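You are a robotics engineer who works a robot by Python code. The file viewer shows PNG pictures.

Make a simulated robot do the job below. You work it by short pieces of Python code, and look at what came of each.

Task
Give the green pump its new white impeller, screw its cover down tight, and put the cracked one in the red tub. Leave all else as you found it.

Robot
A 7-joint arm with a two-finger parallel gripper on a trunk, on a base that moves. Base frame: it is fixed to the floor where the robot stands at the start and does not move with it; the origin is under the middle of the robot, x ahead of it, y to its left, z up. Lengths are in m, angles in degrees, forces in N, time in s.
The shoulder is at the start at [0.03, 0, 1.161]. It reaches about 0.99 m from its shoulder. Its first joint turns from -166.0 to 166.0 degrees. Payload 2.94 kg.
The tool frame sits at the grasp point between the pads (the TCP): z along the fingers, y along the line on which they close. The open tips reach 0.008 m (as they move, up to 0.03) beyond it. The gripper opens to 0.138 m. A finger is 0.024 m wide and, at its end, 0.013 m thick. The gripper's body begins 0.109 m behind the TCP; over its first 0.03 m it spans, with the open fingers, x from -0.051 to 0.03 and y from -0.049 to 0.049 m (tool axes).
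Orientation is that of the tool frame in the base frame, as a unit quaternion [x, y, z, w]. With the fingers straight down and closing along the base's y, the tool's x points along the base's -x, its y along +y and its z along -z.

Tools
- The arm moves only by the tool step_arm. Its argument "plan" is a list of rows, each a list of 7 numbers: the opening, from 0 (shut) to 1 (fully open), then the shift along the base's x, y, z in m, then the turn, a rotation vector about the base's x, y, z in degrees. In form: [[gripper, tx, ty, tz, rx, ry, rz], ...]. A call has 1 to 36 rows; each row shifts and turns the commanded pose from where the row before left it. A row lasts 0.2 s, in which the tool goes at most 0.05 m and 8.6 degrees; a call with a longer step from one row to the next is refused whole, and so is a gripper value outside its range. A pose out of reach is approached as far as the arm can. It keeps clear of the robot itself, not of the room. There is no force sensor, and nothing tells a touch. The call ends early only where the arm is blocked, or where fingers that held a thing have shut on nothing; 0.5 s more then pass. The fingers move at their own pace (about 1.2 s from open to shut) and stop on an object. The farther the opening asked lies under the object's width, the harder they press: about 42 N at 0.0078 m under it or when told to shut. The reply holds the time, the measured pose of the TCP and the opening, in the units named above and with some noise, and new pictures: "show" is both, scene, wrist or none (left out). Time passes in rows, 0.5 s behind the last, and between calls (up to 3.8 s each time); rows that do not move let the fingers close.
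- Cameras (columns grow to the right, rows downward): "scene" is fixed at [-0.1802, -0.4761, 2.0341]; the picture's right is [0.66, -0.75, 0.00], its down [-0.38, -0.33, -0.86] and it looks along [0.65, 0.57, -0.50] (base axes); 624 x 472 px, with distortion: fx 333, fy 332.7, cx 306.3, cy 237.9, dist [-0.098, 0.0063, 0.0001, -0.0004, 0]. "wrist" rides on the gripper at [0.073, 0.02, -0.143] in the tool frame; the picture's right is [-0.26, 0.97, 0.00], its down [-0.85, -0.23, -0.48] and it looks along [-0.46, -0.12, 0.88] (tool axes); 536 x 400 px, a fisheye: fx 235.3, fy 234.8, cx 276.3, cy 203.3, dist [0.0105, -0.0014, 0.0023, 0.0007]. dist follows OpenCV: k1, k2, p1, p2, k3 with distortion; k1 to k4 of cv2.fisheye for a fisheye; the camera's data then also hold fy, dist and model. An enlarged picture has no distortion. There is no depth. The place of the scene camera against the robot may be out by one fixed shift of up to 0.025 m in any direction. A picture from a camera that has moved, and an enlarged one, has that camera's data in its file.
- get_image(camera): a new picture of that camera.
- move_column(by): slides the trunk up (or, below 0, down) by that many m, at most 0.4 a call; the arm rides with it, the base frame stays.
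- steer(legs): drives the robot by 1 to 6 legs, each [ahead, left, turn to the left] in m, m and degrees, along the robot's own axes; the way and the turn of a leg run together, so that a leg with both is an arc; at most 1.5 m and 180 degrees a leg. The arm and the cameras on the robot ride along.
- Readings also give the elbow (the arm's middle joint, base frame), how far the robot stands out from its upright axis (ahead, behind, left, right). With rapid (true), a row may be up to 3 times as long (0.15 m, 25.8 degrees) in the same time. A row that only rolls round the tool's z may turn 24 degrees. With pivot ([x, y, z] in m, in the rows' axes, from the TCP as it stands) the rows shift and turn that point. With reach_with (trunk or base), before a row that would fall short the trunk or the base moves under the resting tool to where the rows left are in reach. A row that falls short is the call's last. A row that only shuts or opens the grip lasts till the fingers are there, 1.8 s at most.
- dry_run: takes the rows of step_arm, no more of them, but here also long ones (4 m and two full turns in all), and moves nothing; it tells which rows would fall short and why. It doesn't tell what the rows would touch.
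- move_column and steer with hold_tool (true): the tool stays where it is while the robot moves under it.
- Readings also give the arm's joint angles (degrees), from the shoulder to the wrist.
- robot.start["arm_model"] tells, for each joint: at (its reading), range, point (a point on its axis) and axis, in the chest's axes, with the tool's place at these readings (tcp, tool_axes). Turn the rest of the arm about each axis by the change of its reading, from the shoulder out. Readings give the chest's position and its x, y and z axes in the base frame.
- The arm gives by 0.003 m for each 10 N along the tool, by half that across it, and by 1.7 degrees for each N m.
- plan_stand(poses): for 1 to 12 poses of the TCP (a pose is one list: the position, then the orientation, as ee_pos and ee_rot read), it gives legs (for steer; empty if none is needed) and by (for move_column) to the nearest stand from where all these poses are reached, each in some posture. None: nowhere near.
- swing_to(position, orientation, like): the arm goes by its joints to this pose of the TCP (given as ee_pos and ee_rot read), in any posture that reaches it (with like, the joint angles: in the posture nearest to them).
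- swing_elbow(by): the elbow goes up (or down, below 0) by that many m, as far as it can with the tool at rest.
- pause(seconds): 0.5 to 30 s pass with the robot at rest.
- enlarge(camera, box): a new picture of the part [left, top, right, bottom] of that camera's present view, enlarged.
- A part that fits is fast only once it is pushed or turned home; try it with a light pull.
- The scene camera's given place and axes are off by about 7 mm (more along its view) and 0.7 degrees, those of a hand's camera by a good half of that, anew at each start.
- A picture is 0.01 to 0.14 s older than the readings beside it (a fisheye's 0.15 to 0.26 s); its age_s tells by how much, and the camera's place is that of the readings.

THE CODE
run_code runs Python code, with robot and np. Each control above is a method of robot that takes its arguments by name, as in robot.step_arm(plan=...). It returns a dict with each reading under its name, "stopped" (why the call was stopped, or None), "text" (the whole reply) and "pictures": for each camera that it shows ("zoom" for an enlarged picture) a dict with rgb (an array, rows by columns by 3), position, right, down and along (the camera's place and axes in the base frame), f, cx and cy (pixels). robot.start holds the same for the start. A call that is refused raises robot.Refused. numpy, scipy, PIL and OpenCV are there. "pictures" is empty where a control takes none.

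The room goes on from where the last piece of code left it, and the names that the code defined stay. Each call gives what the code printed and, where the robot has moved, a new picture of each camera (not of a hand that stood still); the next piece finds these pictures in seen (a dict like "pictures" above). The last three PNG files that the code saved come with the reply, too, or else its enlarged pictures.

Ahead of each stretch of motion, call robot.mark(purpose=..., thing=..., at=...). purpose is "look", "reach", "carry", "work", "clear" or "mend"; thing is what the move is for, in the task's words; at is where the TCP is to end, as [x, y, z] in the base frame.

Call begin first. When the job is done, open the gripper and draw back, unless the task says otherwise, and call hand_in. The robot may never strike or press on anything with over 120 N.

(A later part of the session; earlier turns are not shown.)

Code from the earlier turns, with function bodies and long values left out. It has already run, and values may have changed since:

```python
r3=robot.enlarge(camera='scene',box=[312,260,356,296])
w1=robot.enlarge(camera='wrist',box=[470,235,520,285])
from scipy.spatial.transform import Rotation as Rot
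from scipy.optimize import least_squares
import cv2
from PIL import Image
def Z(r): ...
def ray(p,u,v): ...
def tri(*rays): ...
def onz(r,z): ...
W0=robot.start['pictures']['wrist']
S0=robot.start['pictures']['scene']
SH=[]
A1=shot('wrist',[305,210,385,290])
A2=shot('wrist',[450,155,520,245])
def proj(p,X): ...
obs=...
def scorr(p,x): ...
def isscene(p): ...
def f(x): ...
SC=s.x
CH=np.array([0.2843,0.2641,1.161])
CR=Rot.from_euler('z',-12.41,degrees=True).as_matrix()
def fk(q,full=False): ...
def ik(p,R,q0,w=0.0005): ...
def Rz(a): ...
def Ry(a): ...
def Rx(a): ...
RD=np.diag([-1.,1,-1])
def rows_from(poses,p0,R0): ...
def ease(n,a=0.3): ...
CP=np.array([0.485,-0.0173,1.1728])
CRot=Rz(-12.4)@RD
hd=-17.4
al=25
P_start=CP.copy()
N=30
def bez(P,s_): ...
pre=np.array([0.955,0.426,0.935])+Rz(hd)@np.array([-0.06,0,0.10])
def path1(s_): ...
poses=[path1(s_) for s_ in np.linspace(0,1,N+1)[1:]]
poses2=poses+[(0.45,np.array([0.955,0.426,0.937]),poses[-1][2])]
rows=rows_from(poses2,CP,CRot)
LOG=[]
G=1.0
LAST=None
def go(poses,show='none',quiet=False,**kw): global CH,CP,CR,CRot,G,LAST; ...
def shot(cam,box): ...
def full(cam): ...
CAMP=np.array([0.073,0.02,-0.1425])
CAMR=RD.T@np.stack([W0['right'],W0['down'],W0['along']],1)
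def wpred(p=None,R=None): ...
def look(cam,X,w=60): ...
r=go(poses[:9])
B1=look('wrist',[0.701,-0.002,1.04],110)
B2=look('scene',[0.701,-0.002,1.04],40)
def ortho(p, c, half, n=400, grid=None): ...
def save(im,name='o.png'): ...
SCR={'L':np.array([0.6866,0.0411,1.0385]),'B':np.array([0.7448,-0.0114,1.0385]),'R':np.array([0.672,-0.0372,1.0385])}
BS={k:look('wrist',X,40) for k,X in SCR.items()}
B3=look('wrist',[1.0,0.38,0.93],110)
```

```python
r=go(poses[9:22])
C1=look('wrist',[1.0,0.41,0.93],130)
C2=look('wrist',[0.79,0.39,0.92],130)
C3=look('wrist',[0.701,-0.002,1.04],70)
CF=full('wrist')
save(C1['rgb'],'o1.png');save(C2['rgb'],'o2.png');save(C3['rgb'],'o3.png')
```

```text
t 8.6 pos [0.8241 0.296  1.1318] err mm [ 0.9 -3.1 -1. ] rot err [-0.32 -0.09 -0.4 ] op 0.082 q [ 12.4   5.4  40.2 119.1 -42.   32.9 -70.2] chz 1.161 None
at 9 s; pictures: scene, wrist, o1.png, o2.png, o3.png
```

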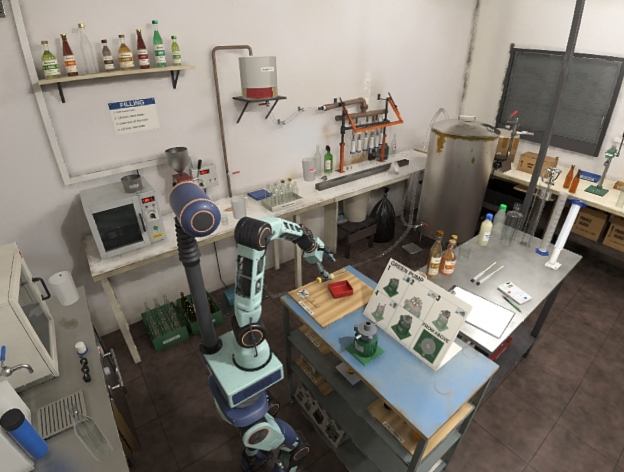

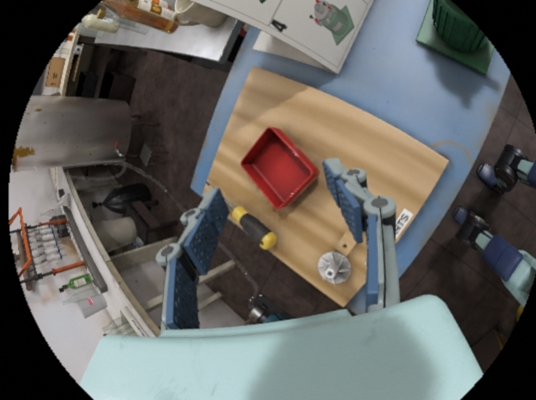

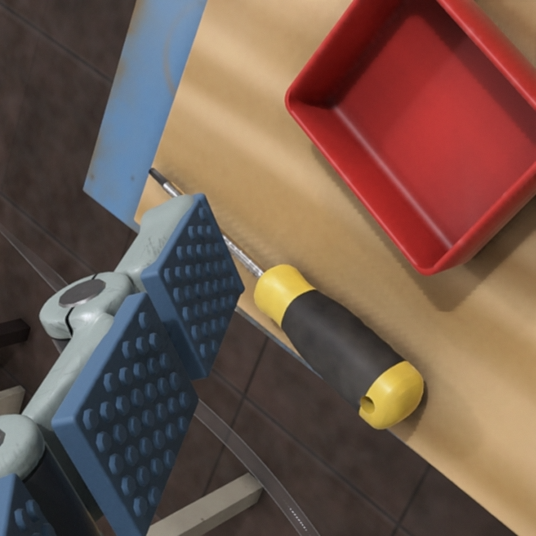

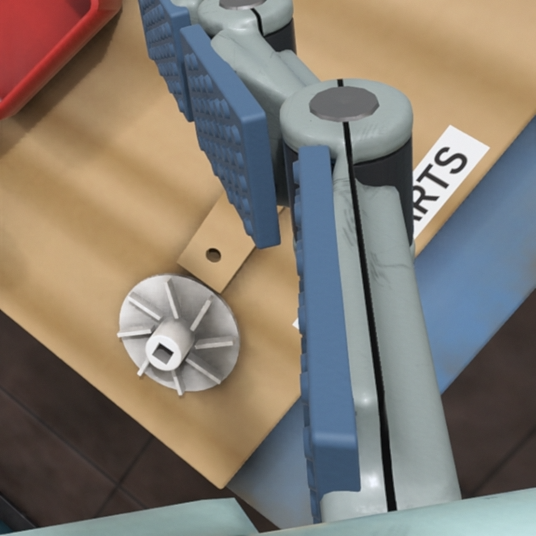

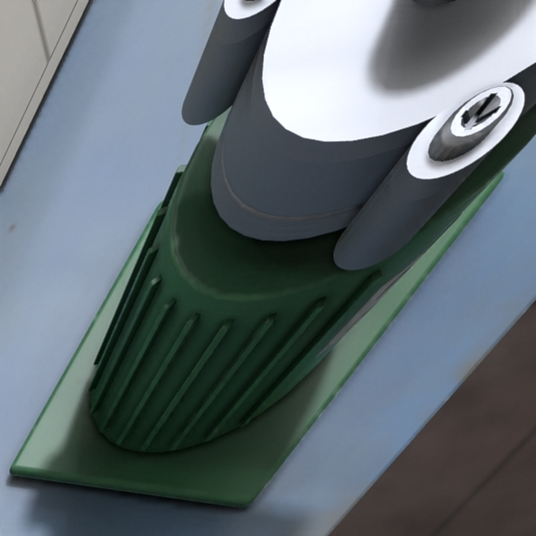

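```python
C4=look('wrist',[0.797,0.436,0.93],50)
C5=look('wrist',[1.0,0.41,0.93],130)
print(wpred()['position'],wpred()['along'])
for p in (C1,C2,C3,CF,seen['wrist'],C4,C5): print(p['position'],p['along'],p['age_s'])
print(LAST['text'])
save(np.hstack([C1['rgb'],C5['rgb']]),'o1.png');save(C4['rgb'],'o2.png')
a=cv2.cvtColor(C1['rgb'],cv2.COLOR_RGB2GRAY)[0:256,280:536].astype(np.float32);b=cv2.cvtColor(C5['rgb'],cv2.COLOR_RGB2GRAY)[0:256,280:536].astype(np.float32)
print(cv2.phaseCorrelate(a,b,cv2.createHanningWindow((256,256),cv2.CV_32F)))
```

```text
[0.7531 0.2511 1.27  ] [ 0.432   0.3064 -0.8482]
[0.754  0.2481 1.2689] [ 0.4334  0.2993 -0.85  ] 0.19
[0.754  0.2481 1.2689] [ 0.4334  0.2993 -0.85  ] 0.19
[0.754  0.2481 1.2689] [ 0.4334  0.2993 -0.85  ] 0.19
[0.754  0.2481 1.2689] [ 0.4334  0.2993 -0.85  ] 0.19
[0.754  0.2481 1.2689] [ 0.4334  0.2993 -0.85  ] 0.19
[0.754  0.2481 1.2689] [ 0.4334  0.2993 -0.85  ] 0.19
[0.754  0.2481 1.2689] [ 0.4334  0.2993 -0.85  ] 0.19
time: 8.6
ee_pos: [0.8241, 0.296, 1.1318]
ee_rot: [0.807, -0.508, 0.293, -0.073]
opening: 0.082
joint angles: [12.4, 5.4, 40.2, 119.1, -42.0, 32.9, -70.2]
elbow: [0.3808, 0.2524, 1.5171]
joints allow a turn about the tool's z of: [240.0, -120.0]
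trunk travel left (down, up): [-0.381, 0.072]
robot x, y, heading: [0.2863, 0.2674, -12.2]
stands out: [0.576, 0.283, 0.283, 0.283]
chest position: [0.2844, 0.2641, 1.161]
chest axes: [[0.9766, -0.215, 0.0], [0.215, 0.9766, 0.0001], [0.0, -0.0001, 1.0]]
((-0.0076353384723972795, -0.0066240310962939475), 1.03200250165537)
at 9 s; pictures: o1.png, o2.png
```

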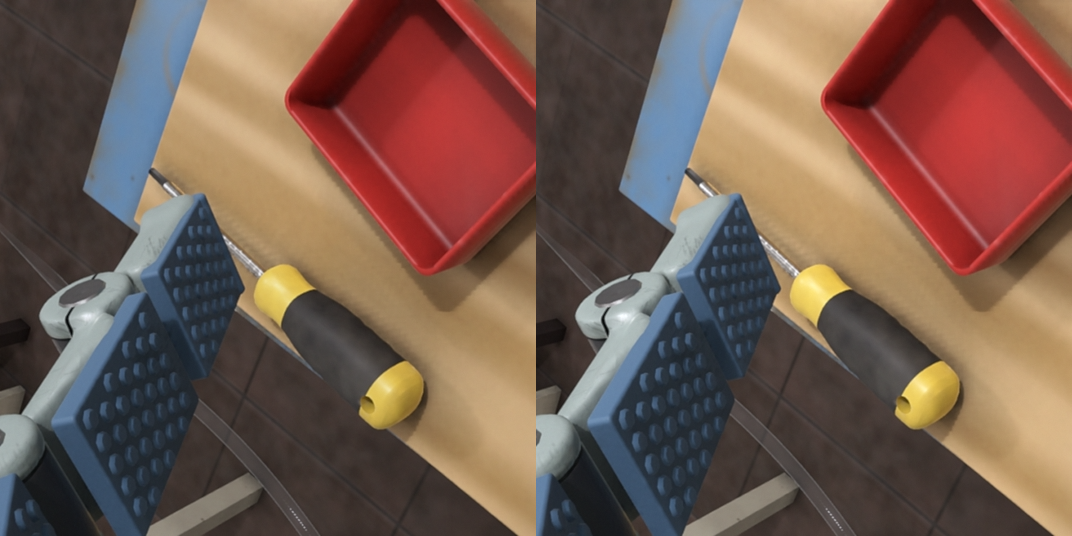

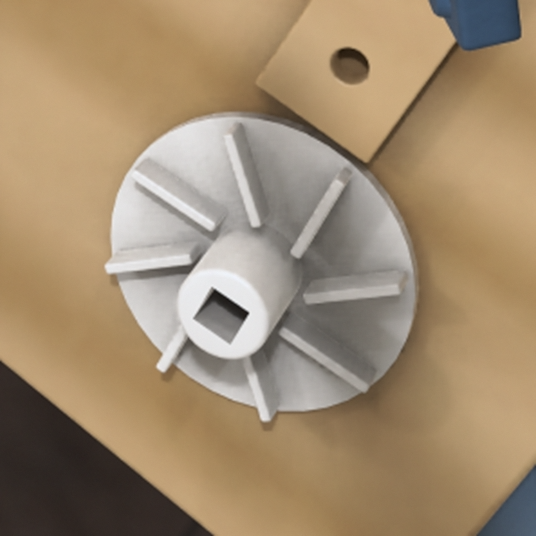

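```python
def wait(s=0.5):
    global LAST
    r=robot.pause(seconds=s);LAST=r
    Rm=Rot.from_quat(r['ee_rot']).as_matrix()
    LOG.append(dict(cp=CP.copy(),cR=CRot.copy(),p=np.array(r['ee_pos']),R=Rm,q=np.array(r['joint angles']),t=r['time'],op=r['opening'],ch=np.array(r['chest position']),cr=np.array(r['chest axes']).T))
    print('t',r['time'],'pos',np.array(r['ee_pos']),'err mm',((np.array(r['ee_pos'])-CP)*1e3).round(1),'rot err',np.degrees(Rot.from_matrix(Rm@CRot.T).as_rotvec()).round(2),'op',r['opening'],'q',np.array(r['joint angles']))
    return r
wait(0.5)
C1=look('wrist',[1.0,0.41,0.93],130)
C2=look('wrist',[0.79,0.39,0.92],130)
C3=look('wrist',[0.701,-0.002,1.04],70)
C4=look('wrist',[0.797,0.436,0.93],50)
CF=full('wrist');print(CF['position'],CF['along'])
save(C1['rgb'],'o1.png');save(C2['rgb'],'o2.png');save(C3['rgb'],'o3.png')
```

```text
t 9.1 pos [0.8248 0.2955 1.1315] err mm [ 1.6 -3.6 -1.3] rot err [-0.08 -0.11 -0.33] op 0.082 q [ 12.6   5.3  40.2 119.2 -41.7  32.7 -70.5]
[0.7533 0.2463 1.2694] [ 0.4349  0.3002 -0.849 ]
at 9 s; pictures: scene, wrist, o1.png, o2.png, o3.png
```

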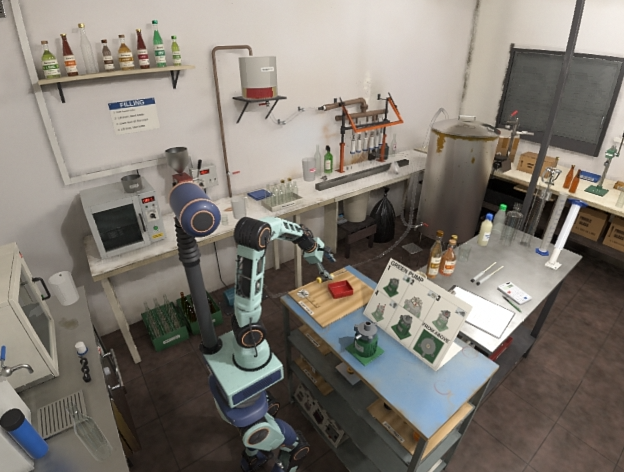

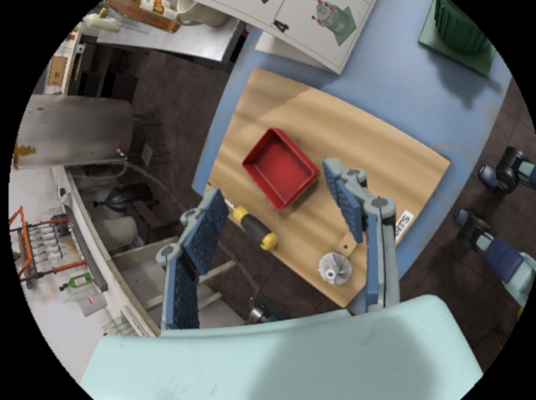

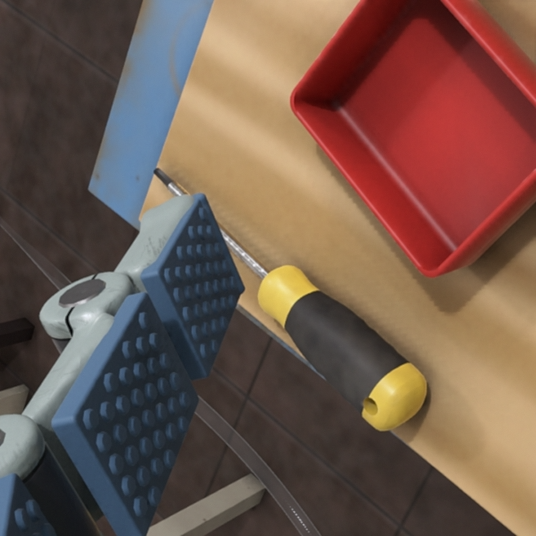

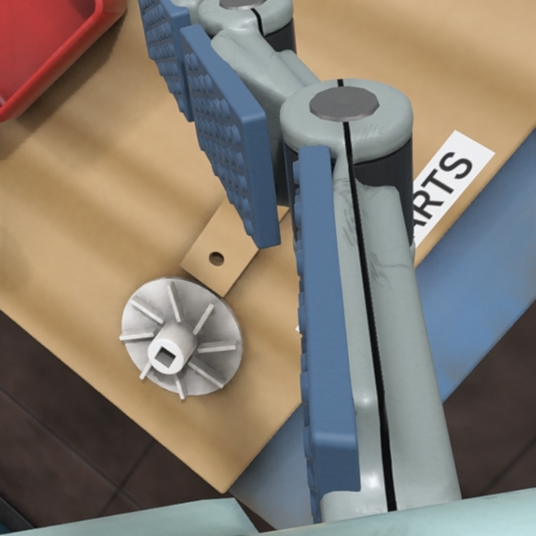

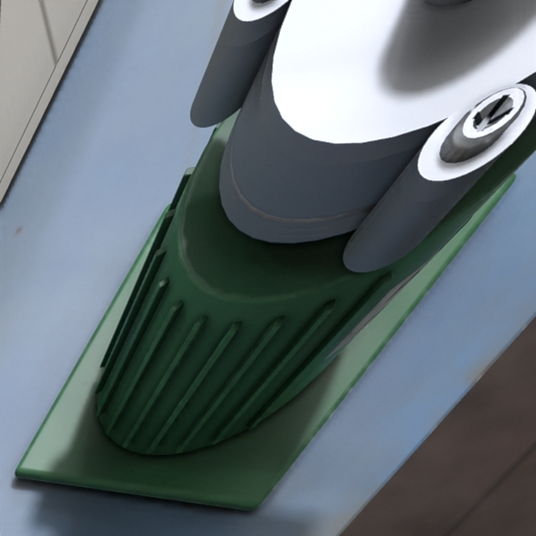

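```python
def add(k,*o): obs.setdefault(k,[]).extend(o)
obs.pop('baseFR')
add('imp top',(C2,165,356));add('hole1',(C2,216.5,258.5));add('sd tip',(C1,155,169),(B3,158,295));add('sd hole',(C1,370,407),(B3,380,217))
add('tub corner',(C1,432,274),(B3,301,171))
add('sL',(B1,449,326),(C3,493,112));add('sB',(B1,222,423));add('sR',(B1,210,159));add('inlet',(B1,275,339));add('spot',(B1,104,364))
add('spot2',(B1,403,521),(A1,451,240),(B2,56,146),(C3,18,230))
add('boardFL',(C2,226,492),(A2,420,54),(Z(w1),413,154))
add('tableBL',(C1,88,189),(Z(r3),507,69))
add('label3',(C2,495,153),(A2,30,149),(Z(w1),102,168))
add('label4',(C2,455,129),(A2,26,173),(Z(w1),91,187))
add('baseBR',(B1,168,240))
def stopkey(p): return tuple(np.round(p['position'],4))
def wcorr(p,he,d=np.zeros(6)):
    q=dict(p);M=np.stack([p['right'],p['down'],p['along']],1)
    U,_,Vt=np.linalg.svd(M);M=U@Vt
    pos=np.array(p['position'])+M@he[:3];M2=M@Rot.from_rotvec(he[3:6]).as_matrix()
    tcp=np.array(p['position'])-M@CAMR.T@CAMP
    D=Rot.from_rotvec(d[3:]).as_matrix()
    q['position']=tcp+D@(pos-tcp)+d[:3];q['right'],q['down'],q['along']=(D@M2).T
    return q
LOOSE={stopkey(B1):2.5}
def BA(verbose=True):
    global SC,HE,DS,PTS
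    keys=sorted({stopkey(p) for v in obs.values() for p,_,_ in v if not isscene(p)});names=list(obs)
    X0=np.array([tri(*[ray(scorr(p,SC) if isscene(p) else p,u,w) for p,u,w in obs[k]])[0] for k in names])
    nk=len(keys)
    def un(x): return x[:6],x[6:12],dict(zip(keys,x[12:12+6*nk].reshape(-1,6))),dict(zip(names,x[12+6*nk:].reshape(-1,3)))
    def f(x,det=False):
        sc,he,ds,P=un(x);res=[];cache={};D={}
        for k in names:
            for p,u,v in obs[k]:
                if id(p) not in cache: cache[id(p)]=scorr(p,sc) if isscene(p) else wcorr(p,he,ds[stopkey(p)])
                e=proj(cache[id(p)],P[k])-[u,v];res+=list(e/1.2);D.setdefault(k,[]).append(round(float(np.linalg.norm(e)),1))
        if det: return D
        for grp in SAMEZ:
            zs=np.array([P[k][2] for k in grp]);res+=list((zs-zs.mean())/0.0001)
        for k in keys: res+=list(ds[k]/np.r_[[.0005]*3,[.0025]*3]/LOOSE.get(k,1))
        return np.r_[res,sc[:3]/.015,sc[3:]/.012,he[:3]/.003,he[3:]/.006]
    s=least_squares(f,np.r_[SC,np.zeros(6+6*nk),X0.ravel()],x_scale=1e-3,loss='soft_l1',f_scale=2)
    SC,HE,DS,PTS=un(s.x);sd=np.sqrt(np.diag(np.linalg.inv(s.jac.T@s.jac)))
    print('SC',SC[:3]*1e3,np.degrees(SC[3:]));print('HE',HE[:3]*1e3,np.degrees(HE[3:]),'sd',sd[6:9]*1e3,np.degrees(sd[9:12]))
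    if verbose:
        D=f(s.x,True);S_=un(sd)[3]
        for k in names: print(k,PTS[k],(S_[k]*1e3).round(1),D[k])
        for k in keys: print(np.array(k),(DS[k][:3]*1e3).round(1),np.degrees(DS[k][3:]).round(2))
SAMEZ=[['sL','sB','sR'],['hole1','hole2','hole3'],['label','label2','label3','label4']]
BA()
def cc(p): return scorr(p,SC) if isscene(p) else wcorr(p,HE,DS.get(stopkey(p),np.zeros(6)))
```

```text
SC [ 10.4883   8.7329 -13.5021] [0.3336 0.5074 0.558 ]
HE [ 1.097  -0.091  -0.1537] [0.1421 0.0249 0.0663] sd [1.3635 1.2687 2.6171] [0.1418 0.1182 0.1976]
imp top [0.797  0.4386 0.9375] [1.9 1.5 3. ] [0.5, 0.6, 0.5, 0.4]
hole1 [0.7929 0.3925 0.9174] [1.8 1.2 3. ] [0.4, 0.5, 0.4, 0.3]
hole2 [0.7854 0.3613 0.9174] [1.8 1.2 3. ] [0.1, 0.1, 0.1]
hole3 [0.778  0.3301 0.9174] [1.8 1.2 3. ] [0.5, 0.3, 0.5]
sd tip [1.1052 0.3833 0.9192] [3.5 2.2 3.5] [1.4, 0.5, 1.3, 0.5, 0.7]
sd hole [0.9257 0.4398 0.9436] [2.5 1.9 3.2] [0.8, 1.3, 0.1, 0.3, 0.7]
tub corner [0.9104 0.3663 0.9469] [2.3 1.5 3.1] [2.3, 1.0, 0.7, 1.0, 0.1]
label [0.7519 0.4096 0.9116] [1.9 1.3 2.9] [1.8, 2.0, 0.6]
label2 [0.7359 0.4133 0.9116] [1.8 1.3 2.9] [1.8, 0.9, 2.3]
sL [0.6862 0.0428 1.0373] [1.3 1.  2.8] [1.3, 1.5, 1.1, 1.0]
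sB [ 0.7468 -0.0094  1.0373] [1.6 1.2 2.8] [0.7, 1.2, 0.7]
sR [ 0.6718 -0.0357  1.0373] [1.5 1.1 2.8] [1.1, 1.5, 0.5]
inlet [ 0.7016 -0.0006  1.0622] [1.5 1.1 2.8] [1.5, 0.7, 0.6]
baseBR [ 0.7499 -0.07    0.909 ] [1.8 1.2 3. ] [0.9, 0.6, 2.0, 1.8]
spot [ 0.8207 -0.0828  0.9012] [2.  1.3 3.1] [1.3, 0.7, 0.8, 0.3]
spot2 [0.7753 0.0581 0.9812] [1.7 1.1 3. ] [28.6, 46.9, 216.6, 172.8]
boardFL [0.7528 0.505  0.9111] [1.9 1.8 3.1] [0.2, 0.9, 0.8]
tableBL [1.1774 0.4203 0.9015] [5.8 3.4 5.2] [0.5, 0.4]
label3 [0.7114 0.3073 0.9116] [1.4 0.9 2.9] [1.0, 1.3, 0.8]
label4 [0.7269 0.3038 0.9116] [1.5 0.9 2.9] [0.3, 0.4, 1.3]
[ 0.183  -0.2131  1.3148] [-0. -0.  0.] [-0.   -0.02 -0.01]
[0.419  0.0161 1.3147] [-0.1 -0.  -0. ] [0.03 0.01 0.12]
[0.5853 0.0197 1.316 ] [0.6 0.8 1.2] [-0.18  0.18 -0.37]
[0.7533 0.2463 1.2694] [ 0.  -0.1 -0.1] [ 0.05 -0.02 -0.04]
at 9 s; pictures: none, as the robot has not moved
```

```python
for o in obs['spot2']: print(onz(ray(cc(o[0]),*o[1:]),0.901))
obs['spot2']=obs['spot2'][:3]
BA()
sdc=np.array([1.01,0.412,0.927])
save(np.hstack([ortho(cc(p),sdc,0.12,500,0.01) for p in (C1,B3,Z(r3))]),'o1.png')
```

```text
[0.8355 0.0725 0.901 ]
[0.8363 0.0726 0.901 ]
[0.7963 0.1581 0.901 ]
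[ 0.8183 -0.082   0.901 ]
SC [  9.6834   8.1371 -12.4735] [0.3619 0.5504 0.5028]
HE [0.4516 0.3044 0.0154] [0.2355 0.0564 0.0722] sd [1.3525 1.2623 2.6018] [0.1419 0.1177 0.1978]
imp top [0.7975 0.4388 0.9368] [1.9 1.5 3. ] [0.5, 0.6, 0.5, 0.4]
hole1 [0.7934 0.3927 0.9166] [1.8 1.2 3. ] [0.4, 0.6, 0.3, 0.3]
hole2 [0.7859 0.3614 0.9166] [1.8 1.2 3. ] [0.1, 0.1, 0.1]
hole3 [0.7784 0.3302 0.9166] [1.8 1.2 3. ] [0.5, 0.3, 0.5]
sd tip [1.1067 0.3836 0.9178] [3.6 2.2 3.4] [1.5, 0.7, 1.3, 0.8, 1.0]
sd hole [0.9265 0.4401 0.9427] [2.5 1.8 3.2] [0.6, 1.2, 0.1, 0.3, 0.5]
tub corner [0.9112 0.3666 0.9459] [2.3 1.5 3.1] [2.2, 1.0, 0.6, 0.9, 0.3]
label [0.7523 0.4098 0.9109] [1.8 1.3 2.9] [1.8, 2.0, 0.6]
label2 [0.7363 0.4135 0.9109] [1.8 1.3 2.9] [1.9, 0.9, 2.3]
sL [0.6861 0.0422 1.0371] [1.3 1.  2.8] [1.1, 1.4, 0.7, 0.2]
sB [ 0.7465 -0.0099  1.0371] [1.6 1.2 2.8] [0.5, 1.1, 0.6]
sR [ 0.6715 -0.0362  1.0371] [1.4 1.1 2.8] [1.4, 1.4, 0.3]
inlet [ 0.7014 -0.0011  1.0618] [1.5 1.1 2.8] [1.3, 0.7, 0.5]
baseBR [ 0.7495 -0.0705  0.9084] [1.8 1.2 3. ] [0.9, 0.7, 1.8, 2.1]
spot [ 0.8204 -0.0833  0.9004] [2.  1.3 3.1] [1.2, 0.7, 0.9, 0.2]
spot2 [0.7935 0.0802 0.9518] [6.7 2.2 6.7] [41.1, 50.0, 184.4]
boardFL [0.7532 0.5052 0.9106] [1.9 1.8 3.1] [0.2, 0.8, 0.9]
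tableBL [1.1793 0.4207 0.8998] [5.8 3.4 5.2] [0.3, 0.2]
label3 [0.7116 0.3073 0.9109] [1.4 0.9 2.9] [0.9, 1.3, 0.7]
label4 [0.7272 0.3037 0.9109] [1.5 0.9 2.9] [0.3, 0.4, 1.3]
[ 0.183  -0.2131  1.3148] [-0. -0.  0.] [-0.01 -0.02 -0.03]
[0.419  0.0161 1.3147] [-0.  -0.  -0.1] [0.02 0.01 0.08]
[0.5853 0.0197 1.316 ] [0.3 0.7 1.3] [-0.09  0.21 -0.43]
[0.7533 0.2463 1.2694] [ 0.  -0.1 -0.1] [-0. -0. -0.]
at 9 s; pictures: o1.png
```

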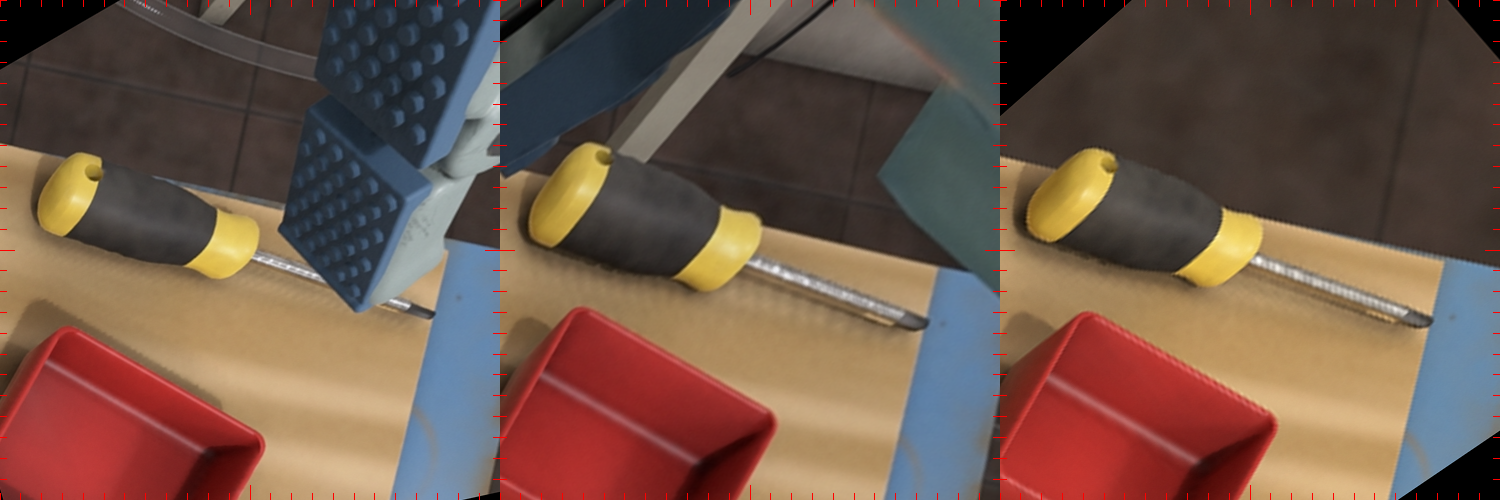

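```python
obs['spot2']=obs['spot2'][:2];add('spot',(C3,18,230));BA(False)
def toolpose(p):
    M=np.stack([p['right'],p['down'],p['along']],1);U,_,Vt=np.linalg.svd(M@CAMR.T);R=U@Vt
    return np.array(p['position'])-R@CAMP,R
def intool(p):
    q=wcorr(p,HE);t,R=toolpose(p)
    q['position']=R.T@(q['position']-t)
    for k in('right','down','along'): q[k]=R.T@q[k]
    return q
def onplane(r,n,d0):
    o,d=r;n=np.array(n,float);return o+d*(d0-o@n)/(d@n)
for p in (W0,A1,B1,C1): 
    t,R=toolpose(p);print(t,Rot.from_matrix(R).as_quat())
print([ (l['p']) for l in LOG])
print(CAMR)
for uv in [(203,194),(244,290),(207,377),(160,280),(147,294),(198,400),(75,424)]:
    print(uv,onplane(ray(intool(C1),*uv),[0,1,0],-0.041))
F1=shot('wrist',[150,175,260,285]);F2=shot('wrist',[300,150,410,260])
```

```text
SC [  9.8305   6.3734 -14.2688] [0.4397 0.5251 0.5237]
HE [-0.0611  0.4345  0.178 ] [0.265  0.0633 0.0776] sd [1.2632 1.1885 2.6001] [0.122  0.1152 0.1978]
[ 0.256  -0.2331  1.1723] [ 0.  1.  0. -0.]
[ 0.486  -0.019   1.1722] [ 0.1081  0.9941  0.0005 -0.    ]
[0.6672 0.0472 1.1797] [-0.344   0.9377 -0.0314  0.039 ]
[0.8238 0.2934 1.1321] [ 0.8066 -0.5087  0.2919 -0.0735]
[array([0.6685, 0.048 , 1.1812]), array([0.8241, 0.296 , 1.1318]), array([0.8248, 0.2955, 1.1315])]
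[[-0.2625 -0.8484 -0.4598]
 [ 0.965  -0.2297 -0.1269]
 [ 0.0021 -0.477   0.8789]]
(203, 194) [ 0.0138 -0.041   0.017 ]
(244, 290) [-0.0091 -0.041   0.017 ]
(207, 377) [-0.0072 -0.041  -0.016 ]
(160, 280) [ 0.0134 -0.041  -0.0163]
(147, 294) [ 0.0145 -0.041  -0.0225]
(198, 400) [-0.007  -0.041  -0.0227]
(75, 424) [ 0.0149 -0.041  -0.0549]
at 9 s; pictures: 057_zoom.png, 058_zoom.png
```

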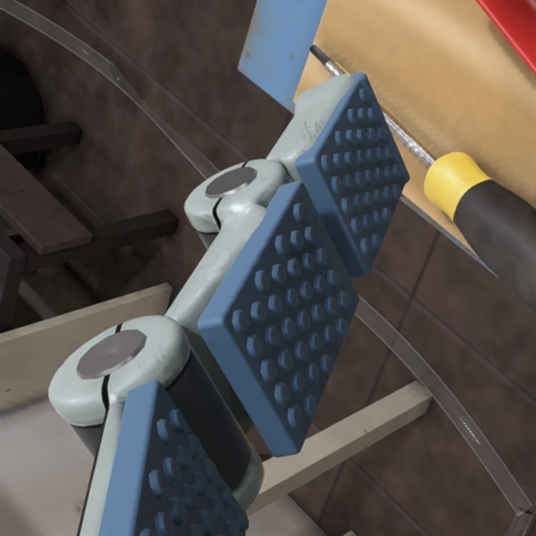

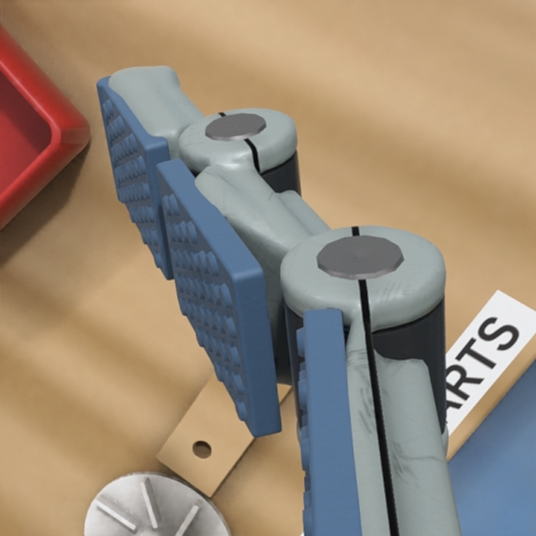

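```python
fo=[(F1,361,74,1,-1,0),(F1,408,176,-1,-1,0),(F1,368,273,-1,-1,1),(F1,313,167,1,-1,1),(F2,98,81,1,1,0),(F2,116,187,-1,1,0),(F2,163,279,-1,1,1),(F2,147,146,1,1,1)]
def f(x):
    res=[]
    for p,u,v,sx,sy,iz in fo:
        X=np.array([x[0]+sx*x[2],x[1]+sy*0.041,x[3+iz]])
        res+=list(proj(intool(p),X)-[u,v])
    return np.array(res)
s=least_squares(f,[0,0,.012,.02,-.015],x_scale=1e-3);print(s.x,s.fun.round(1))
print(onplane(ray(intool(Z(b_)) if False else intool(W0),182,207),[0,1,0],-0.069),onplane(ray(intool(W0),194,231),[0,1,0],-0.069))
for uv in [(302,182),(358,297),(298,456),(218,322)]:
    print(uv,onplane(ray(intool(F1),*uv),[1,0,0],0.0118 if uv in[(302,182),(218,322)] else -0.0118))
for p,uv in [(F1,(230,182)),(F1,(112,352)),(F2,(235,125)),(F2,(360,256))]:
    print(onplane(ray(intool(p),*uv),[1,0,0],0.013))
s1=look('scene',CP-CRot[:,2]*0.1,70)
```

```text
[ 0.002  -0.0018  0.0109  0.0208 -0.0125] [ 0.7 -2.  -4.2 -5.4 -1.1 -0.1  1.  -5.3  2.7 -1.   4.8  4.   1.   1.7 -4.3  6.7]
[ 0.0132 -0.069   0.0019] [-0.0089 -0.069   0.0017]
(302, 182) [ 0.0118 -0.0441 -0.0163]
(358, 297) [-0.0118 -0.045  -0.0145]
(298, 456) [-0.0118 -0.0454 -0.0486]
(218, 322) [ 0.0118 -0.0455 -0.0489]
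[ 0.013  -0.0567 -0.0127]
[ 0.013  -0.0576 -0.052 ]
[ 0.013   0.0527 -0.0112]
[ 0.013   0.0539 -0.0514]
at 9 s; pictures: 059_zoom.png
```

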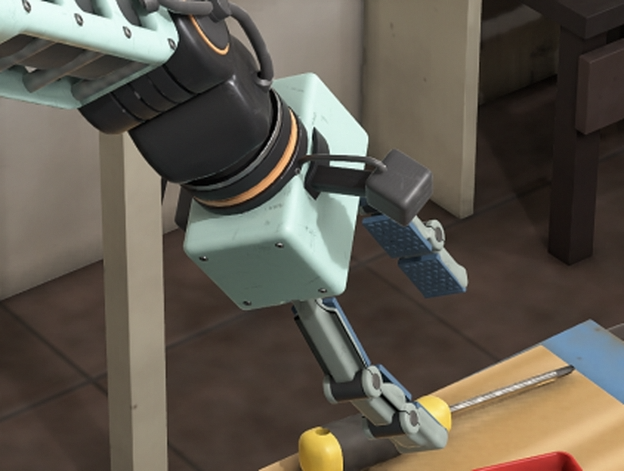

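```python
def slerp(R0,R1,s_,rv=None):
    rv=Rot.from_matrix(R1@R0.T).as_rotvec() if rv is None else rv
    return Rot.from_rotvec(rv*s_).as_matrix()@R0
def sample(fn,vmax=0.04,wmax=8.0,a=0.3,nmin=2):
    n=nmin
    while True:
        ps=[fn(s_) for s_ in ease(n,a)]
        g0,p0,R0=fn(0.0);rw=np.array(rows_from(ps,p0,R0))
        if np.linalg.norm(rw[:,1:4],axis=1).max()<=vmax and np.linalg.norm(rw[:,4:],axis=1).max()<=wmax: return ps
        n+=1
def curve(ctrl,R1=None,g=None,start=None,**kw):
    g0,p0,R0=(G,CP.copy(),CRot.copy()) if start is None else start
    R1=R0 if R1 is None else R1;g=g0 if g is None else g
    return sample(lambda s_:(g0+(g-g0)*s_,bez([p0]+list(ctrl),s_),slerp(R0,R1,s_)),**kw)
def hold(ps,n=1): return list(ps)+[ps[-1]]*n
BUTT=np.array([0.916,0.4434,0.927]);SDU=Rz(hd)@np.array([1.,0,0])
Rg=Rz(hd)@Ry(-(90-al))@Rz(180)@RD
GP=BUTT+SDU*0.033;GP[2]=0.9355
OFF=np.array([0.001,-0.003,-0.001])
pre=GP-SDU*0.02+[0,0,0.045]-OFF
ps=hold(curve([[0.86,0.41,1.09],pre],Rg,0.45))
print(len(ps),robot.dry_run(plan=rows_from(ps+[(0.45,GP,Rg)],CP,CRot))['text'])
robot.mark(purpose='reach',thing='screwdriver',at=list(GP))
r=go(ps)
D1=look('wrist',[0.99,0.42,0.93],170);D2=look('scene',CP-CRot[:,2]*0.06,70);D3=look('wrist',PTS['sd tip'],40)
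DF=full('wrist')
```

```text
11 every row is in reach
t 11.5 pos [0.9278 0.4431 0.9807] err mm [ 0.4  0.6 -0.8] rot err [ 0.16  0.26 -0.12] op 0.0641 q [ -24.2   48.1   28.1  110.1 -120.7   66.5  -35.4] chz 1.1608 None
at 12 s; pictures: scene, wrist, 062_zoom.png, 063_zoom.png, 064_zoom.png
```

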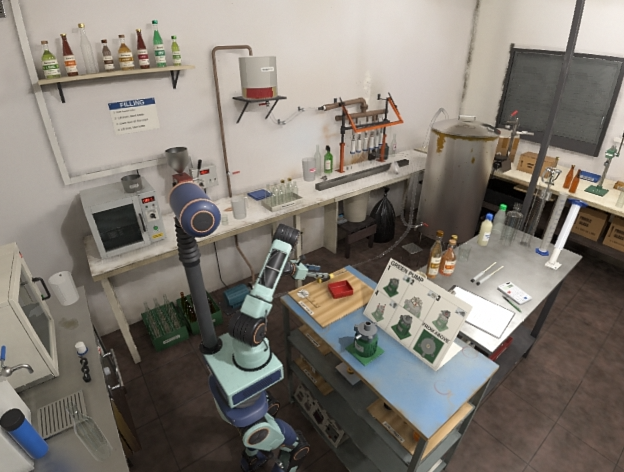

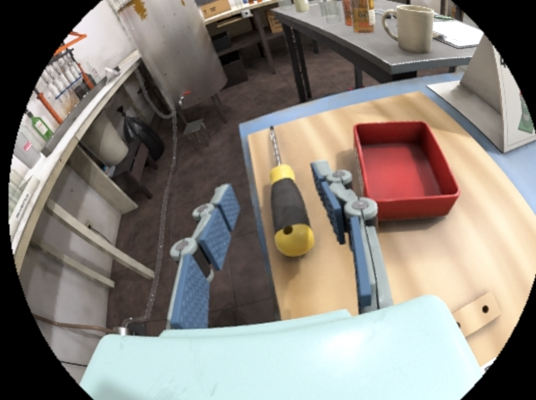

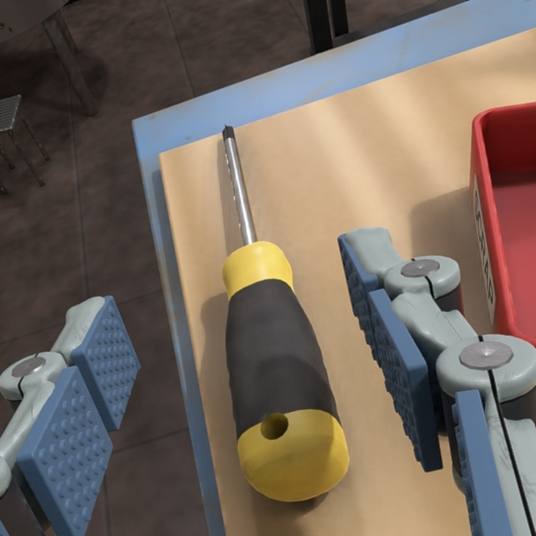

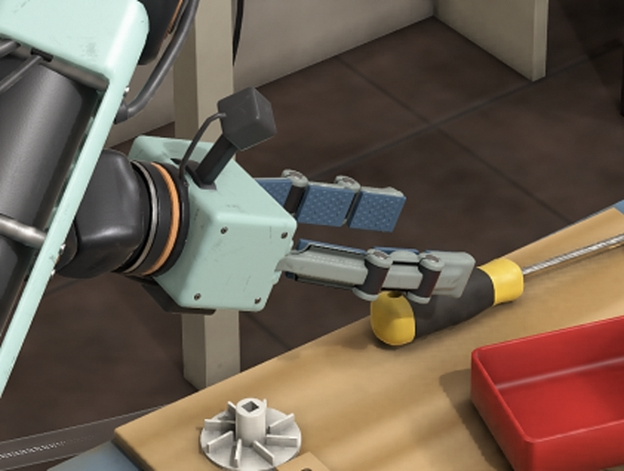

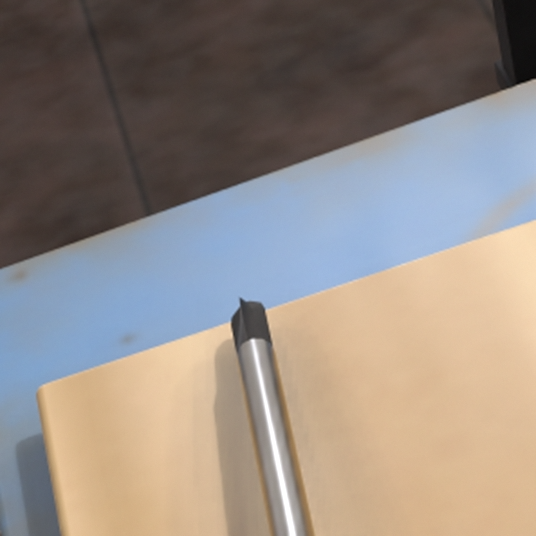

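```python
add('sd hole',(D1,274,427));add('tableBL',(D1,132,121));add('hole3',(DF,486,309))
add('boardBL',(D1,160,154),(D3,39,387),(Z(r3),436,106),(C1,139,216))
add('sd tip',(D3,244,303))
BA()
save(np.hstack([ortho(cc(p),sdc,0.11,700,0.01) for p in (D1,C1)]),'o1.png')
```

```text
SC [ 10.3427   8.8241 -14.9598] [0.415  0.607  0.4012]
HE [ 0.7253 -0.2454  2.2798] [0.3325 0.0363 0.1519] sd [1.0801 0.9733 1.6648] [0.0971 0.1105 0.1609]
imp top [0.7986 0.4388 0.9341] [1.6 1.2 1.9] [0.7, 0.6, 0.6, 0.1]
hole1 [0.7944 0.3927 0.9139] [1.5 0.9 1.7] [0.4, 0.5, 0.5, 0.4]
hole2 [0.7869 0.3614 0.9139] [1.5 0.9 1.7] [0.2, 0.1, 0.2]
hole3 [0.7793 0.3301 0.9139] [1.3 0.8 1.7] [0.2, 0.3, 0.3, 0.3]
sd tip [1.1094 0.3839 0.9137] [2.3 1.2 1.7] [1.7, 1.0, 0.8, 0.7, 0.6, 0.1]
sd hole [0.9279 0.44   0.9398] [1.8 1.  1.7] [0.6, 1.2, 0.4, 0.8, 0.6, 0.2]
tub corner [0.9128 0.3666 0.9426] [1.9 1.1 1.9] [2.2, 0.8, 0.7, 1.2, 0.3]
label [0.7535 0.41   0.9081] [1.6 1.1 1.8] [1.7, 2.0, 0.5]
label2 [0.7375 0.4138 0.9081] [1.6 1.2 1.8] [1.8, 0.9, 2.3]
sL [0.6866 0.042  1.0344] [1.  0.7 1.8] [0.9, 1.0, 0.7, 0.7]
sB [ 0.7467 -0.0103  1.0344] [1.2 0.8 1.8] [1.0, 1.2, 0.4]
sR [ 0.6717 -0.0363  1.0344] [1.1 0.9 1.8] [1.0, 1.1, 0.5]
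inlet [ 0.7017 -0.0014  1.0592] [1.3 0.8 1.9] [1.3, 0.7, 0.3]
baseBR [ 0.7495 -0.0707  0.9056] [1.4 0.9 2.1] [1.2, 0.8, 2.1, 1.6]
spot [ 0.8198 -0.0837  0.8982] [1.4 1.  2. ] [1.1, 0.7, 0.7, 0.9, 0.4]
spot2 [0.8351 0.0716 0.8986] [2.5 0.9 3.1] [0.1, 0.1]
boardFL [0.7543 0.5052 0.908 ] [1.6 1.5 2. ] [0.2, 0.8, 0.9]
tableBL [1.1805 0.4201 0.8968] [3.1 1.4 2.1] [0.6, 0.2, 0.6]
label3 [0.7125 0.3074 0.9081] [1.3 0.7 1.8] [0.9, 1.3, 0.6]
label4 [0.7281 0.3038 0.9081] [1.3 0.7 1.8] [0.3, 0.4, 1.3]
boardBL [1.1238 0.4188 0.9069] [2.6 1.2 1.8] [0.9, 0.3, 1.0, 2.0]
[ 0.183  -0.2131  1.3148] [-0.   0.   0.1] [ 0.   -0.02 -0.03]
[0.419  0.0161 1.3147] [-0.1 -0.1 -0.1] [0.02 0.03 0.06]
[0.5853 0.0197 1.316 ] [0.3 0.2 1.2] [-0.06  0.13 -0.48]
[0.7533 0.2463 1.2694] [-0.1  0.1 -0.3] [0.02 0.03 0.06]
[0.8278 0.4519 1.1071] [ 0.1 -0.   0.1] [ 0.01 -0.06 -0.03]
at 12 s; pictures: o1.png
```

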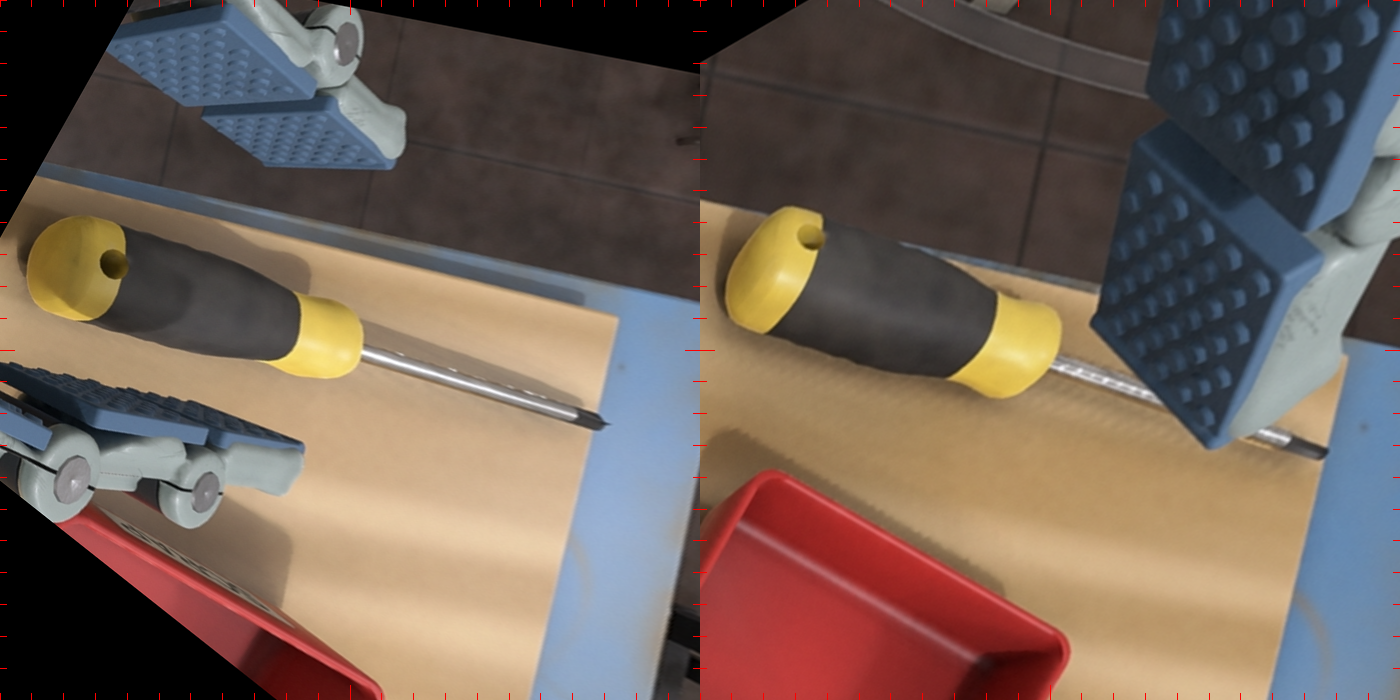

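```python
BUTT=np.array([0.9174,0.4433,0.924])
GP=BUTT+SDU*0.035;GP[2]=0.9345;GP[1]-=0.0005
robot.mark(purpose='reach',thing='screwdriver',at=list(GP))
ps=curve([GP+[0,0,0.02],GP],Rg,0.38,vmax=0.015)
ps+=[(0.0,GP,Rg)]
r=go(hold(ps))
E1=look('wrist',[0.99,0.42,0.93],190);E2=look('scene',CP-CRot[:,2]*0.04,70)
```

```text
t 14.2 pos [0.9525 0.4303 0.934 ] err mm [ 1.7 -2.  -0.5] rot err [0.15 0.01 0.04] op 0.0327 q [ -24.2   55.3   24.7  105.3 -126.3   65.6  -32.3] chz 1.1608 None
at 14 s; pictures: scene, wrist, 068_zoom.png, 069_zoom.png
```

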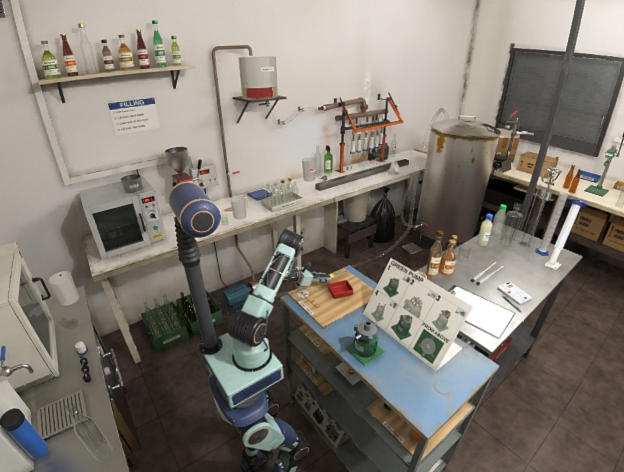

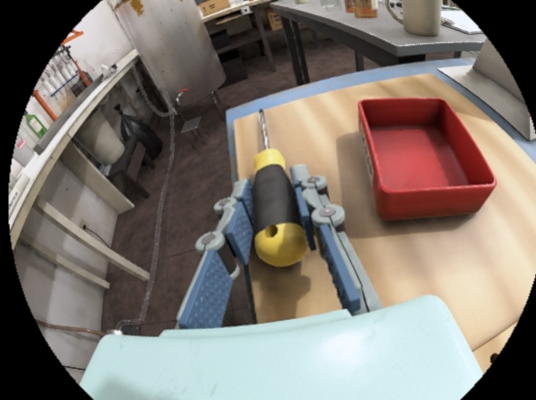

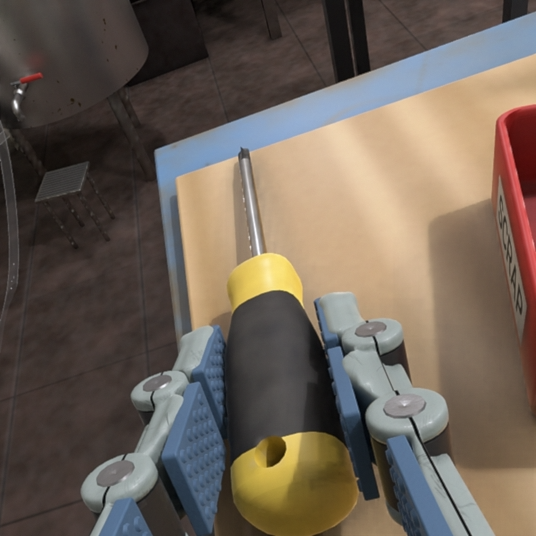

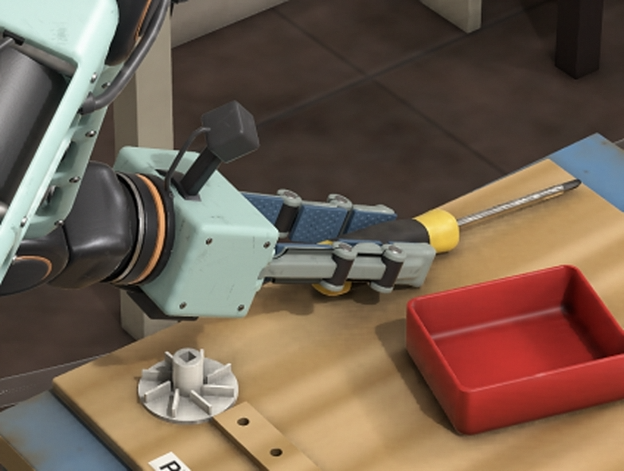

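```python
SD_GRASP=(GP.copy(),Rg.copy())
TIPBOX=[240,95,290,145]
E3=shot('wrist',TIPBOX);E4=look('scene',[1.06,0.399,0.917],32);EF=full('wrist')
def crop(p,c,h,s=4):
    im=p['rgb'] if isinstance(p,dict) else p
    M=np.array([[1/s,0,c[0]-h],[0,1/s,c[1]-h]],float)
    o=cv2.warpAffine(np.ascontiguousarray(im),M,(2*h*s,2*h*s),flags=cv2.INTER_CUBIC|cv2.WARP_INVERSE_MAP)
    for k in range(int(np.ceil((c[0]-h)/10))*10,int(c[0]+h),10):
        x=int(round((k-c[0]+h)*s));cv2.line(o,(x,0),(x,8),(255,0,0),1);cv2.putText(o,str(k),(x-12,20),0,0.38,(255,0,0),1)
    for k in range(int(np.ceil((c[1]-h)/10))*10,int(c[1]+h),10):
        y=int(round((k-c[1]+h)*s));cv2.line(o,(0,y),(8,y),(255,0,0),1);cv2.putText(o,str(k),(10,y+4),0,0.38,(255,0,0),1)
    return o
print(E3['f'],E4['f'])
```

```text
1999.5 4231.6
at 14 s; pictures: 071_zoom.png, 072_zoom.png
```

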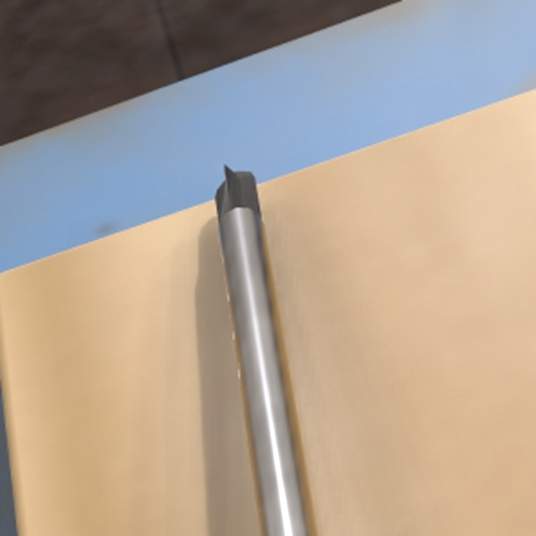

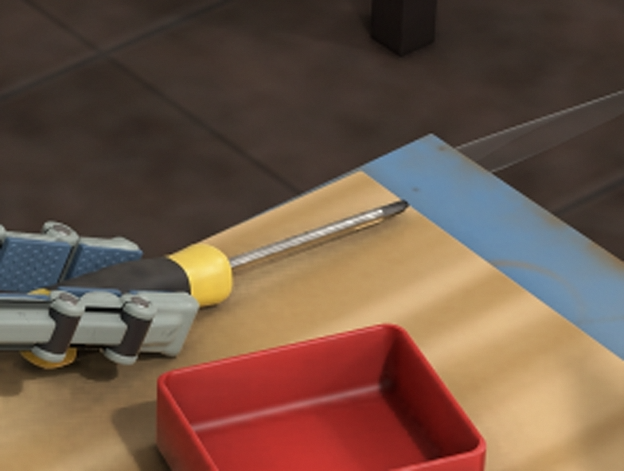

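```python
robot.mark(purpose='carry',thing='screwdriver',at=[0.686,0.042,1.22])
r=robot.move_column(by=0.07);print(r['text']);LAST=r
CP=CP+[0,0,0.07];CH=np.array(r['chest position']);CR=np.array(r['chest axes']).T
tipw,e=tri(ray(cc(E3),233,176),ray(cc(E4),410,205));print(tipw,e)
def lineplane(p,a,b):
    o,d1=ray(p,*a);_,d2=ray(p,*b);n=np.cross(d1,d2);return o,n/np.linalg.norm(n)
o1,n1=lineplane(cc(E3),(239,215),(287,530));o2,n2=lineplane(cc(E4),(234,265),(385,213))
u=np.cross(n1,n2);u/=np.linalg.norm(u);u*=np.sign(u[0]);print(u)
t_,R_=toolpose(E3);print(t_,LOG[-1]['p'])
TT=R_.T@(tipw-t_);UU=R_.T@u;print(TT,UU,np.degrees(np.arctan2(UU[0],UU[2])))
def Rsd(psi):
    # tool orientation with the screwdriver upright and the camera side towards azimuth psi
    ez=UU;ex=np.array([1.,0,0]);ex=ex-ez*(ex@ez);ex/=np.linalg.norm(ex);ey=np.cross(ez,ex)
    return Rz(psi)@np.diag([1.,-1,-1])@np.stack([ex,ey,ez],1).T
def sdpose(tip,psi):
    R=Rsd(psi);return (0.0,np.array(tip)-R@TT,R)
E5=shot('wrist',TIPBOX)
```

```text
time: 15.6
ee_pos: [0.9516, 0.4317, 1.0009]
ee_rot: [0.834, -0.128, 0.531, 0.08]
opening: 0.0327
joint angles: [-23.6, 55.7, 25.5, 105.1, -126.6, 66.1, -32.7]
elbow: [0.6187, 0.3327, 1.4081]
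trunk travel left (down, up): [-0.451, 0.002]
robot x, y, heading: [0.2863, 0.2674, -12.2]
stands out: [0.65, 0.283, 0.379, 0.283]
chest position: [0.2858, 0.2643, 1.2308]
chest axes: [[0.9766, -0.215, -0.0001], [0.215, 0.9766, -0.0001], [0.0001, 0.0, 1.0]]
[1.1114 0.3834 0.9119] [0.0003, 0.0003]
[ 0.9582 -0.2799 -0.0599]
[0.9508 0.4283 0.934 ] [0.9525 0.4303 0.934 ]
[ 0.0501 -0.0055  0.1605] [ 0.3655 -0.0213  0.9306] 21.440871436071603
at 16 s; pictures: scene, wrist, 075_zoom.png
```

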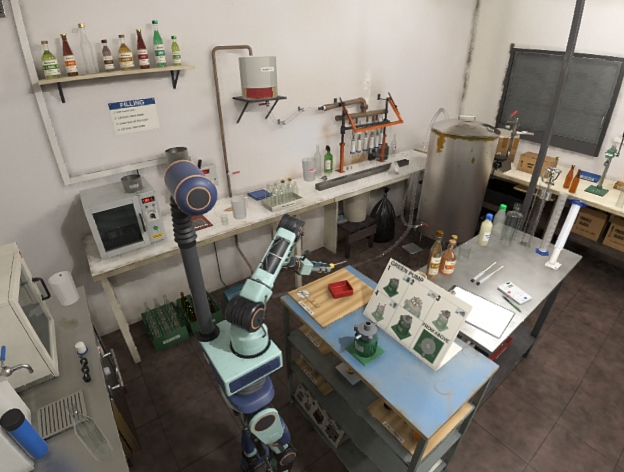

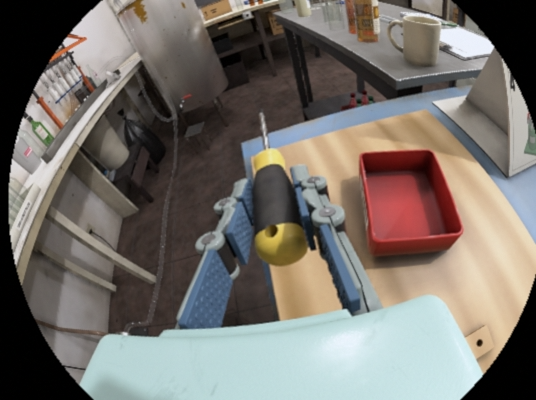

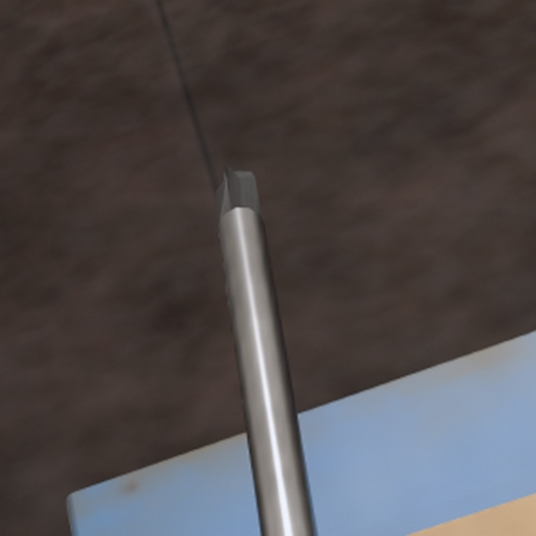

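```python
SCR={k:PTS['s'+k].copy() for k in 'LBR'}
P_a=CP.copy();R_a=CRot.copy()
psi_a=342.6;psi_b=-10
Ralign=R_a@Rsd(psi_a).T   # from upright to lying
rv_al=Rot.from_matrix(Ralign).as_rotvec()
P_b=sdpose(SCR['L']+[0,0,0.012],psi_b)[1]
def sm(x): x=np.clip(x,0,1);return x*x*(3-2*x)
def path2(s_):
    k=1-sm(s_/0.62)
    psi=psi_a+(psi_b-psi_a)*s_
    R=Rot.from_rotvec(rv_al*k).as_matrix()@Rsd(psi)
    t=1-(1-s_)**1.7
    p=bez([P_a,[0.93,0.42,1.22],[0.70,0.15,1.28],P_b],t)
    return 0.0,p,R
ps2=sample(path2,wmax=8.5,a=0.06);print(len(ps2))
for i in range(0,len(ps2),4): print(i,ps2[i][1],ps2[i][1]+ps2[i][2]@TT)
sub=ps2[1::2]+[ps2[-1]]+[sdpose(SCR['L'],psi_b+a) for a in (45,90,135,180,225,270,300,315,330,340)]
print(len(sub),robot.dry_run(plan=rows_from(sub,CP,CRot))['text'])
```

```text
52
0 [0.9504 0.4321 1.0081] [1.1112 0.3877 0.9857]
4 [0.9357 0.4182 1.0736] [1.0965 0.3785 1.0442]
8 [0.9043 0.3831 1.1352] [1.0602 0.3489 1.0819]
12 [0.8659 0.3363 1.1796] [1.0072 0.3076 1.0929]
16 [0.8262 0.2847 1.2096] [0.9413 0.2617 1.089 ]
20 [0.7896 0.2332 1.228 ] [0.8694 0.2161 1.0809]
24 [0.7586 0.1853 1.2372] [0.8017 0.173  1.075 ]
28 [0.7345 0.1434 1.2395] [0.7494 0.1332 1.0722]
32 [0.7174 0.1084 1.2369] [0.721  0.0968 1.0691]
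36 [0.7066 0.0808 1.2315] [0.7042 0.0689 1.0636]
40 [0.7009 0.0603 1.2248] [0.693 0.051 1.057]
44 [0.6986 0.0464 1.2187] [0.6873 0.0421 1.0509]
48 [0.6981 0.039  1.2147] [0.6861 0.0407 1.0468]
Traceback (most recent call last):
  File "code27", line 19, in <module>
    print(len(sub),robot.dry_run(plan=rows_from(sub,CP,CRot))['text'])
                   ~~~~~~~~~~~~~^^^^^^^^^^^^^^^^^^^^^^^^^^^^^
Refused: the rows must be a list of 1 to 36 entries
at 16 s; pictures: none, as the robot has not moved
```

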